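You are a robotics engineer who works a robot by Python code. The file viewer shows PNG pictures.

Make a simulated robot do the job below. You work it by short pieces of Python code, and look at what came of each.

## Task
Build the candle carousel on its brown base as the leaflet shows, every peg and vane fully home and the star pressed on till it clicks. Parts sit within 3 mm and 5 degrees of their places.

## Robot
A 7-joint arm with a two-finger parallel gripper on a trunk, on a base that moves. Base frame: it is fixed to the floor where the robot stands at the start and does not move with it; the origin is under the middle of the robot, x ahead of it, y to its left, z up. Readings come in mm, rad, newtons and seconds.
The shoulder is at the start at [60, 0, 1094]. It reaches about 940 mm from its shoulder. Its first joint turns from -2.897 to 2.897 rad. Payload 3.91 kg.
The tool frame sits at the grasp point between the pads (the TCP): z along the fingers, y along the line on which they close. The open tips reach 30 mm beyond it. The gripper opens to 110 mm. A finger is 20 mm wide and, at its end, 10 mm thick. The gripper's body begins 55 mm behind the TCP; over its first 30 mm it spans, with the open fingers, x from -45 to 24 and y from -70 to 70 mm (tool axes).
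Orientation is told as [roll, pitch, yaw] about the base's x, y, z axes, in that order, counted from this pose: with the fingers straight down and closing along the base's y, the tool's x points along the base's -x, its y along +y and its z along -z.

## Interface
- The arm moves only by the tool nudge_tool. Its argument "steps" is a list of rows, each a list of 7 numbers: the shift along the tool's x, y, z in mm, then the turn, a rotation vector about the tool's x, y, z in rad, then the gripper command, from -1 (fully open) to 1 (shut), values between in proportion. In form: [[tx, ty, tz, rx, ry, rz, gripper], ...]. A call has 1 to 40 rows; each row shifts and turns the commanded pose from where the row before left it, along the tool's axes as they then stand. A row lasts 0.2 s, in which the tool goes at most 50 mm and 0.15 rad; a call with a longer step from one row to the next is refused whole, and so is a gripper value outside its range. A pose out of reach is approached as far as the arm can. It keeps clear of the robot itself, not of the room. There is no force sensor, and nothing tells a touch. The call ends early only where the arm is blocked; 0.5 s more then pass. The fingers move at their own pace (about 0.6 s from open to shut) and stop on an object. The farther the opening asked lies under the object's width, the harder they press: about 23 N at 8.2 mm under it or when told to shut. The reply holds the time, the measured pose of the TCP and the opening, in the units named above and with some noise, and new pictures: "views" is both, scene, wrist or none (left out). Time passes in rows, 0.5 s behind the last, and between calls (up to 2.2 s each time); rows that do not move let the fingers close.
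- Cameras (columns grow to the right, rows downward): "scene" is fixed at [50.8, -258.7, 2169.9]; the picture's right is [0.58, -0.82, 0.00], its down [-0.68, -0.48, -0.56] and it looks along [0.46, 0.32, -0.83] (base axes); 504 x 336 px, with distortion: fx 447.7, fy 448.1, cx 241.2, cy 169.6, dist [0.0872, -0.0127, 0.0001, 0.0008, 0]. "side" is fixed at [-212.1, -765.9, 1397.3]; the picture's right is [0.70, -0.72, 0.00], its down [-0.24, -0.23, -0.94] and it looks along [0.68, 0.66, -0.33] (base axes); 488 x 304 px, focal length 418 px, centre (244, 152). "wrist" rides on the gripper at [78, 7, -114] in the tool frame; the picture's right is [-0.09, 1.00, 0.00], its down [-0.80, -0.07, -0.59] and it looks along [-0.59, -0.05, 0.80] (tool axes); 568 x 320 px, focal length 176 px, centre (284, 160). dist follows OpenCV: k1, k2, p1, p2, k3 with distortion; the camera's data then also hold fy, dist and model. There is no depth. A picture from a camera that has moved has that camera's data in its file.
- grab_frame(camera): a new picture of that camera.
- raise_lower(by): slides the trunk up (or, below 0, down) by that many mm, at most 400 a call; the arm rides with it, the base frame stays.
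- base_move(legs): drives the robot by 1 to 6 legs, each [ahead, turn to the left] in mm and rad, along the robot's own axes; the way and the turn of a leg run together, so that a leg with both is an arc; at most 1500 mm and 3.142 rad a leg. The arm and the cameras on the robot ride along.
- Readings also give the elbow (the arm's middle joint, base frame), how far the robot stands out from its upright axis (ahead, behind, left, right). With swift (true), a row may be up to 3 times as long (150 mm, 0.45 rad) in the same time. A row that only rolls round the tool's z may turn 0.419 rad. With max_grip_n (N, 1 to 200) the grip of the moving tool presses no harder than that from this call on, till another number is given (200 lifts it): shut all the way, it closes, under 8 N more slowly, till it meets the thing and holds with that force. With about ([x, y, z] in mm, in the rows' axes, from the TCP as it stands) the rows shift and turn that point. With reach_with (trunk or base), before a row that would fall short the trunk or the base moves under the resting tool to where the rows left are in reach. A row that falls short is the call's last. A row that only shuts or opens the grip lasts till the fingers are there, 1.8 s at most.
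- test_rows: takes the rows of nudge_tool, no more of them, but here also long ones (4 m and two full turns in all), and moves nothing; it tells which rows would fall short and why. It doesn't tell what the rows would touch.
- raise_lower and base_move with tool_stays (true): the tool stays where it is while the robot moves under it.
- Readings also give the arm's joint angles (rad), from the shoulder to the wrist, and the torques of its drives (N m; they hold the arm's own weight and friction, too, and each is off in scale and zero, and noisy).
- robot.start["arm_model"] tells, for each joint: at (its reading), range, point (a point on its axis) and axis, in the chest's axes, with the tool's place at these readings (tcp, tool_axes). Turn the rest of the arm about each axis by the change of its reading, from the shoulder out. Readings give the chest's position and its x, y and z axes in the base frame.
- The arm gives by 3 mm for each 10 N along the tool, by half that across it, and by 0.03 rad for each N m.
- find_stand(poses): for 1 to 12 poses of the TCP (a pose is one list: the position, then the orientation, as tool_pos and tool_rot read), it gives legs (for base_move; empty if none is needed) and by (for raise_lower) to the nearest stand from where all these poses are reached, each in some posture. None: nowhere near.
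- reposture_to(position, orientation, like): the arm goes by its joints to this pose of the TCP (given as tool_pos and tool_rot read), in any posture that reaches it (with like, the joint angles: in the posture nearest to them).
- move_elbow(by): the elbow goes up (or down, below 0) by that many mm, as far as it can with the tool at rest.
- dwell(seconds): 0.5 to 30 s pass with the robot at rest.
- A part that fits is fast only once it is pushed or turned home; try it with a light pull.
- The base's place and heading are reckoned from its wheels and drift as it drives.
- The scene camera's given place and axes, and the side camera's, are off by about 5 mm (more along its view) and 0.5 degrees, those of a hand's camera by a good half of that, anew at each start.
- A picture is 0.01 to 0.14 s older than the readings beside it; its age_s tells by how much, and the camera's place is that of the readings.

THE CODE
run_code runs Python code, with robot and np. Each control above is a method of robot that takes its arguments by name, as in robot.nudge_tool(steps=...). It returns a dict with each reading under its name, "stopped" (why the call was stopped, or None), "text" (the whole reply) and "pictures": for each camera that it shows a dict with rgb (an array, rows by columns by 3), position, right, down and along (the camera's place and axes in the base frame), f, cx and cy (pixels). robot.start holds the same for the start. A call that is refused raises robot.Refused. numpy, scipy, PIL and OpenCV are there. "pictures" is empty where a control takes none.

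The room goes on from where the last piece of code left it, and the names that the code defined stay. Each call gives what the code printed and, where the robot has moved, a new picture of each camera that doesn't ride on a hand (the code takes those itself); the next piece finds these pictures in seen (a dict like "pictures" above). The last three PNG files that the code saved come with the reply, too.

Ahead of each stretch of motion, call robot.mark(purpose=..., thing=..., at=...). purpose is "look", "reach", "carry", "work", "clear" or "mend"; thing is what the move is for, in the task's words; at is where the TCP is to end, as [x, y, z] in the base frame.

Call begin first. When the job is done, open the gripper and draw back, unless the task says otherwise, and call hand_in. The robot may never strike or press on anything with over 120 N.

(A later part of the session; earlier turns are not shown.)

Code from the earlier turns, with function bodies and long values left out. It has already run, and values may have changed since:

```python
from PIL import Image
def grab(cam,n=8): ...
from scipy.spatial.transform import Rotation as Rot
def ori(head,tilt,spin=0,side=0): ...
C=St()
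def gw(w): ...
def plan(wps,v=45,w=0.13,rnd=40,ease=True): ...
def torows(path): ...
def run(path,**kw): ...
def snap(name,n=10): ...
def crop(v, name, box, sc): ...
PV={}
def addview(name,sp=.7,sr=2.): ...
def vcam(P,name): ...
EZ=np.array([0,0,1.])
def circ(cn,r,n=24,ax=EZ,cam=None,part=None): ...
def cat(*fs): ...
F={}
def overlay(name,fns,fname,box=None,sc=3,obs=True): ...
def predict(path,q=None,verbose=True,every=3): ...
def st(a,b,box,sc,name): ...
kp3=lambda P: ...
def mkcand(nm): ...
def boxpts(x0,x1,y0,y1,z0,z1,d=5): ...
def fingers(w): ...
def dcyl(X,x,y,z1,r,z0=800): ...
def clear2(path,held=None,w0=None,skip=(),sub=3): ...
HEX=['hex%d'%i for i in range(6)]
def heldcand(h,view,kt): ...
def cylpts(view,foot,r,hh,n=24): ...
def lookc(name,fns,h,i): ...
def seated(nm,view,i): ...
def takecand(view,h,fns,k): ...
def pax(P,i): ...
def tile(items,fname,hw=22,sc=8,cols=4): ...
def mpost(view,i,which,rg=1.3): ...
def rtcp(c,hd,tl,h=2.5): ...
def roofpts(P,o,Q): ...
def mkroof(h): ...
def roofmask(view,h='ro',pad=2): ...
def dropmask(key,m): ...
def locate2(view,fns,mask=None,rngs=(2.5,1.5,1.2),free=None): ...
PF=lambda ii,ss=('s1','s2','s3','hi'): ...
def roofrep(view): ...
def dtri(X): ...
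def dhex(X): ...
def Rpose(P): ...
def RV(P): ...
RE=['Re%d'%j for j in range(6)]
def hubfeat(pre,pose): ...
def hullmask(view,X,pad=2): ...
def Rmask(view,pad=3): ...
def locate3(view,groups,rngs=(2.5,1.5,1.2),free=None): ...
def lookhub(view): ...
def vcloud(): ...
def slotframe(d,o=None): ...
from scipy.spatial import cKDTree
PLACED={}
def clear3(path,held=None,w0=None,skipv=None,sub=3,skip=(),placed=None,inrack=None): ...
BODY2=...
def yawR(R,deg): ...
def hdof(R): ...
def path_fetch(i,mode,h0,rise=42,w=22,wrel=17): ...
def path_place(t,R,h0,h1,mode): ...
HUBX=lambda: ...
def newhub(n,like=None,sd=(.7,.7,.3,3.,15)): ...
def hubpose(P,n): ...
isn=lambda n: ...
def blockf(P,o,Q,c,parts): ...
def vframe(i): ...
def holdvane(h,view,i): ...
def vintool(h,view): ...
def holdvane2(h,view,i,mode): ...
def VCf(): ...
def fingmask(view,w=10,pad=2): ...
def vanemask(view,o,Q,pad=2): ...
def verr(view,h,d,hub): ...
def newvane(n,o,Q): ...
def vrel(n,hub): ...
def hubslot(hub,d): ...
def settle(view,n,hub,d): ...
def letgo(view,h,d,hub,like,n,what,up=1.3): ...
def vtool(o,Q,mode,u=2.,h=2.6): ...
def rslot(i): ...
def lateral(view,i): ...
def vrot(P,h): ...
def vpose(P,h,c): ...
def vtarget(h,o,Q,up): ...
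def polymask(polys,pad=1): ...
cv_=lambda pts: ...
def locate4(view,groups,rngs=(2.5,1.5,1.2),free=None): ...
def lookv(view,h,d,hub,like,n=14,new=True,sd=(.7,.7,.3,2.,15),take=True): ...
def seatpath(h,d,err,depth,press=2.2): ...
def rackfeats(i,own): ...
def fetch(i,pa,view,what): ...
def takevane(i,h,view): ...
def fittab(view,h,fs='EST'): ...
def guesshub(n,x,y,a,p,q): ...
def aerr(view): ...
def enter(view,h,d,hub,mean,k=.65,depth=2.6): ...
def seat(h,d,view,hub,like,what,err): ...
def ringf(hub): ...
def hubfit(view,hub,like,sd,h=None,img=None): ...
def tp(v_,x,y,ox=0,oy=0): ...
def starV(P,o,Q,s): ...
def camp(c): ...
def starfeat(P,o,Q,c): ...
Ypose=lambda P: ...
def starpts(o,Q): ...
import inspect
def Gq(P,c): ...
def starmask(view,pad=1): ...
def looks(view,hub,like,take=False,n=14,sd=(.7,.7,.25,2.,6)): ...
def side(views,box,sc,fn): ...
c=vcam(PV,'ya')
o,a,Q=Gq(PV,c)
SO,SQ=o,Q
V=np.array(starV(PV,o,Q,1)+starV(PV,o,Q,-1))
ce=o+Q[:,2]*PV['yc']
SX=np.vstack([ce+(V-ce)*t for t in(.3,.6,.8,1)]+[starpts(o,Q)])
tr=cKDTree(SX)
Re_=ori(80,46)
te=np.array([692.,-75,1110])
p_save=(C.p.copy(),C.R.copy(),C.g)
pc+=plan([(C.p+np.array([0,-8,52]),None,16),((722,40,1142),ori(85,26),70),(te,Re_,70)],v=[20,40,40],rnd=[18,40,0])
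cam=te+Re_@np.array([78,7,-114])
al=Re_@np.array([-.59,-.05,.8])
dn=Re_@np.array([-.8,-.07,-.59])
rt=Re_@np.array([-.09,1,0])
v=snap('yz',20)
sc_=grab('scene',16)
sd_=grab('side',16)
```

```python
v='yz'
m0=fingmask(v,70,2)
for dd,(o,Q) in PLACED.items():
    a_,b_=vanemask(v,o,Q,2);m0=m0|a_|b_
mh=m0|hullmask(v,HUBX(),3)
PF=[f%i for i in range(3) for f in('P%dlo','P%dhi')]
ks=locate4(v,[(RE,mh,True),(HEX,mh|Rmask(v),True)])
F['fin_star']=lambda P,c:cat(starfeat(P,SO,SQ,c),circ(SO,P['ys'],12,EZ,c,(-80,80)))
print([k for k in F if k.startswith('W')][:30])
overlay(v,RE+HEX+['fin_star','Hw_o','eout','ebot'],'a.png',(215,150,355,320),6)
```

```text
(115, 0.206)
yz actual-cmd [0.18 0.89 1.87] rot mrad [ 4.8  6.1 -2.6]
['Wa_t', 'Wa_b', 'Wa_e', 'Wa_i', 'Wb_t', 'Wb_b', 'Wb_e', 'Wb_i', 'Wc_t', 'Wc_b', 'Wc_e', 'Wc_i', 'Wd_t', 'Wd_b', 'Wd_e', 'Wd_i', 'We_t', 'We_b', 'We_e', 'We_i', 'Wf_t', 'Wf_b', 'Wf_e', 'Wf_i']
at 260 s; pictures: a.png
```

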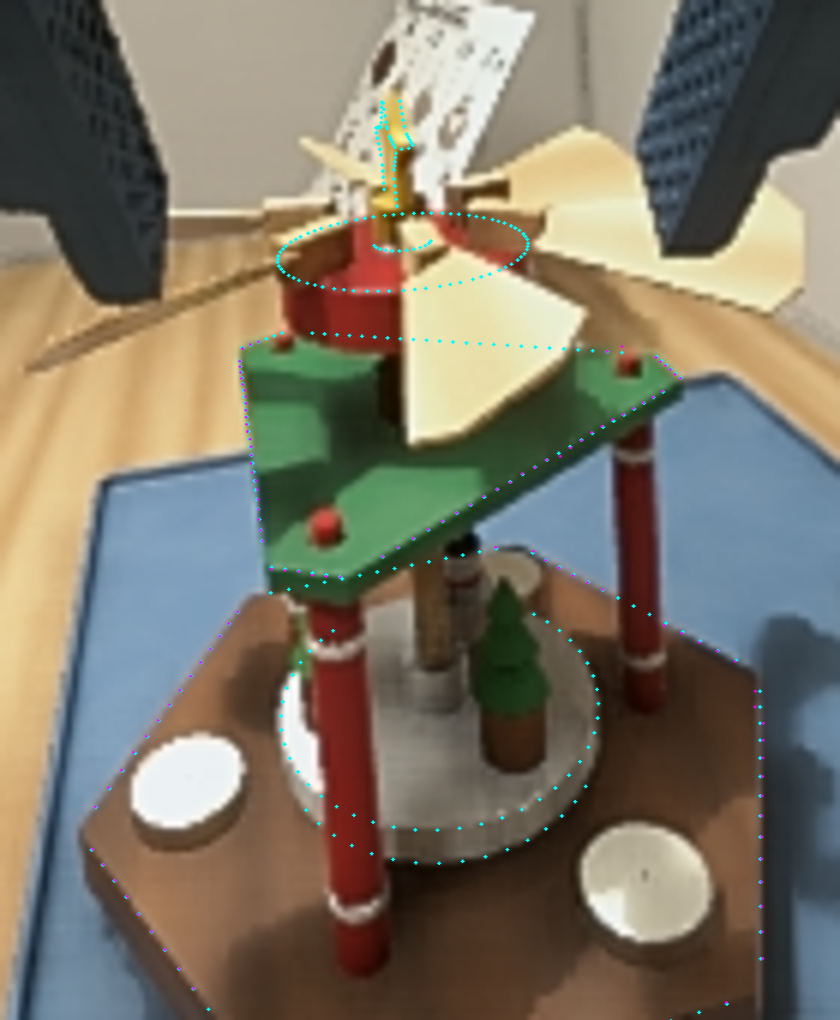

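```python
WF=['W%s_%s'%(a,b) for a in 'abcdef' for b in 'tbe']
overlay('yz',WF,'a.png',(210,150,360,240),8,False)
overlay('ya',WF,'b.png',(140,140,440,320),4,False)
for n,d in zip('abcdef',(28.3,148.3,-31.7,-151.7,-91.7,88.3)):
    o,Q=PLACED[d];so,S_=hubslot('Hs',d)
    print(d,'offset in slot',(S_.T@(o-so)).round(1),'tilt deg',np.degrees(Rot.from_matrix(S_.T@Q).as_rotvec()).round(1))
Image.fromarray(sc_['rgb']).crop((110,25,230,155)).resize((960,1040),Image.BICUBIC).save('c.png')
```

```text
28.3 offset in slot [0.  0.2 1.2] tilt deg [0.1 2.  0.4]
148.3 offset in slot [-0.   0.2  1. ] tilt deg [-0.3  2.4  0.4]
-31.7 offset in slot [0.  0.2 1.1] tilt deg [0.3 2.2 0.4]
-151.7 offset in slot [-0.   0.2  0.9] tilt deg [-0.1  2.6  0.4]
-91.7 offset in slot [-0.   0.2  0.9] tilt deg [0.2 2.5 0.4]
88.3 offset in slot [0.  0.2 1.2] tilt deg [-0.2  2.   0.4]
at 260 s; pictures: a.png, b.png, c.png
```

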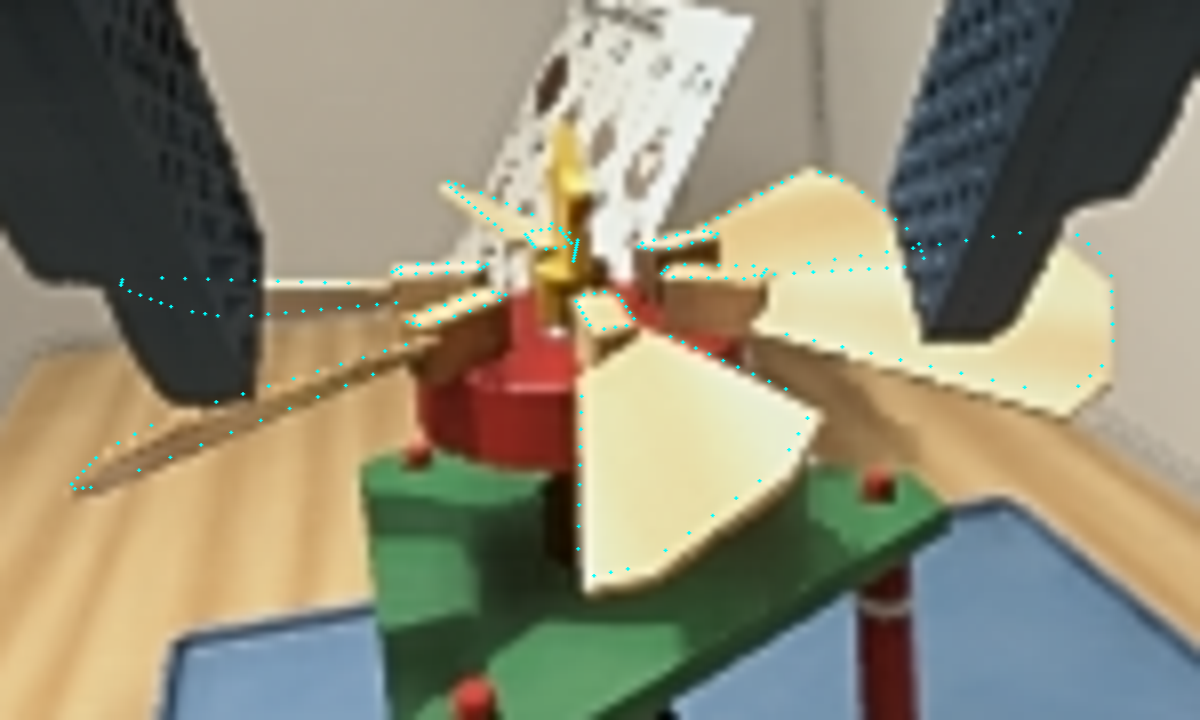

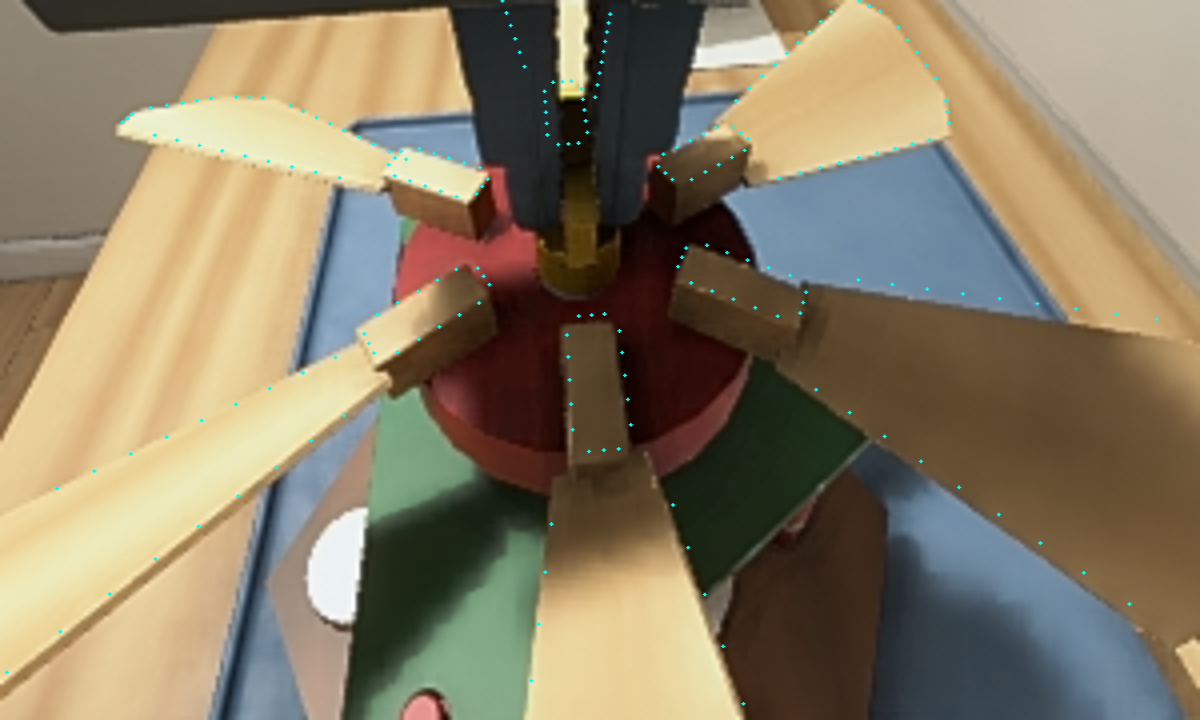

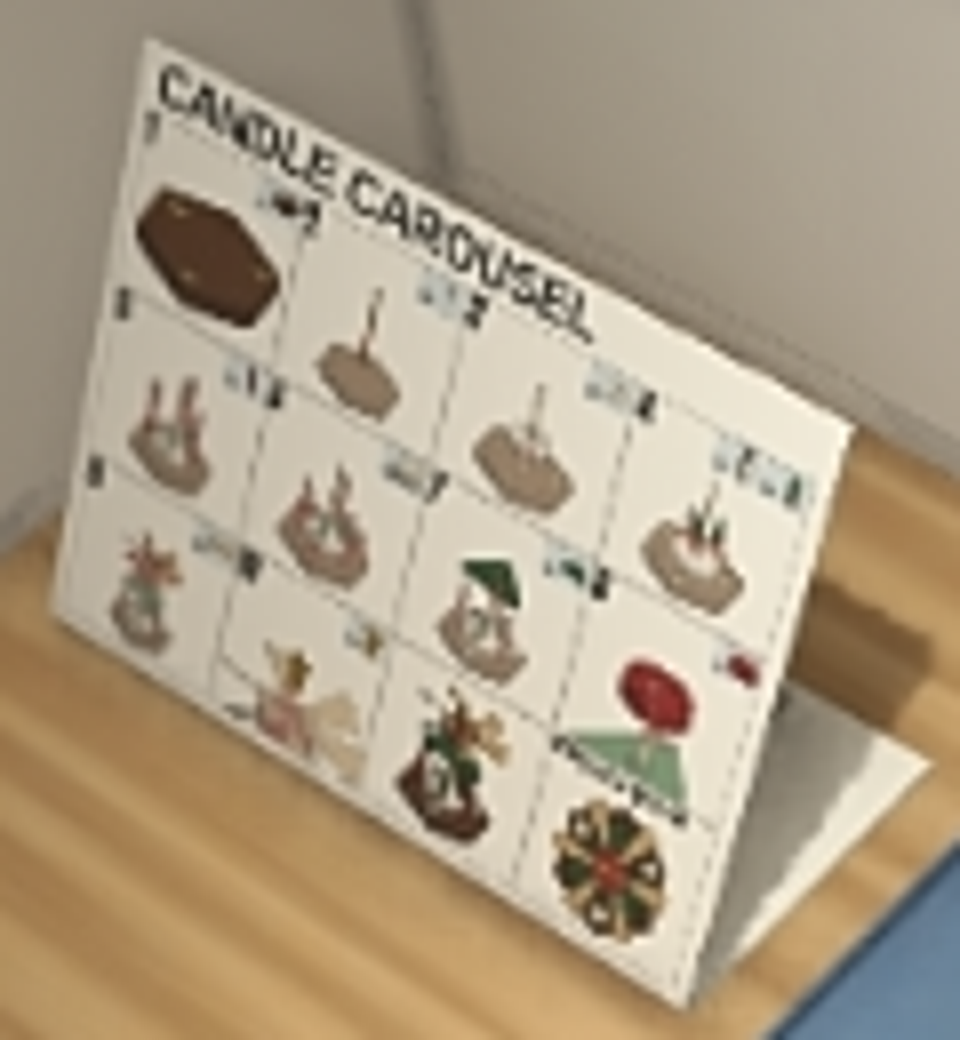

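Request:
hand_in()

```text
Handed in.
```

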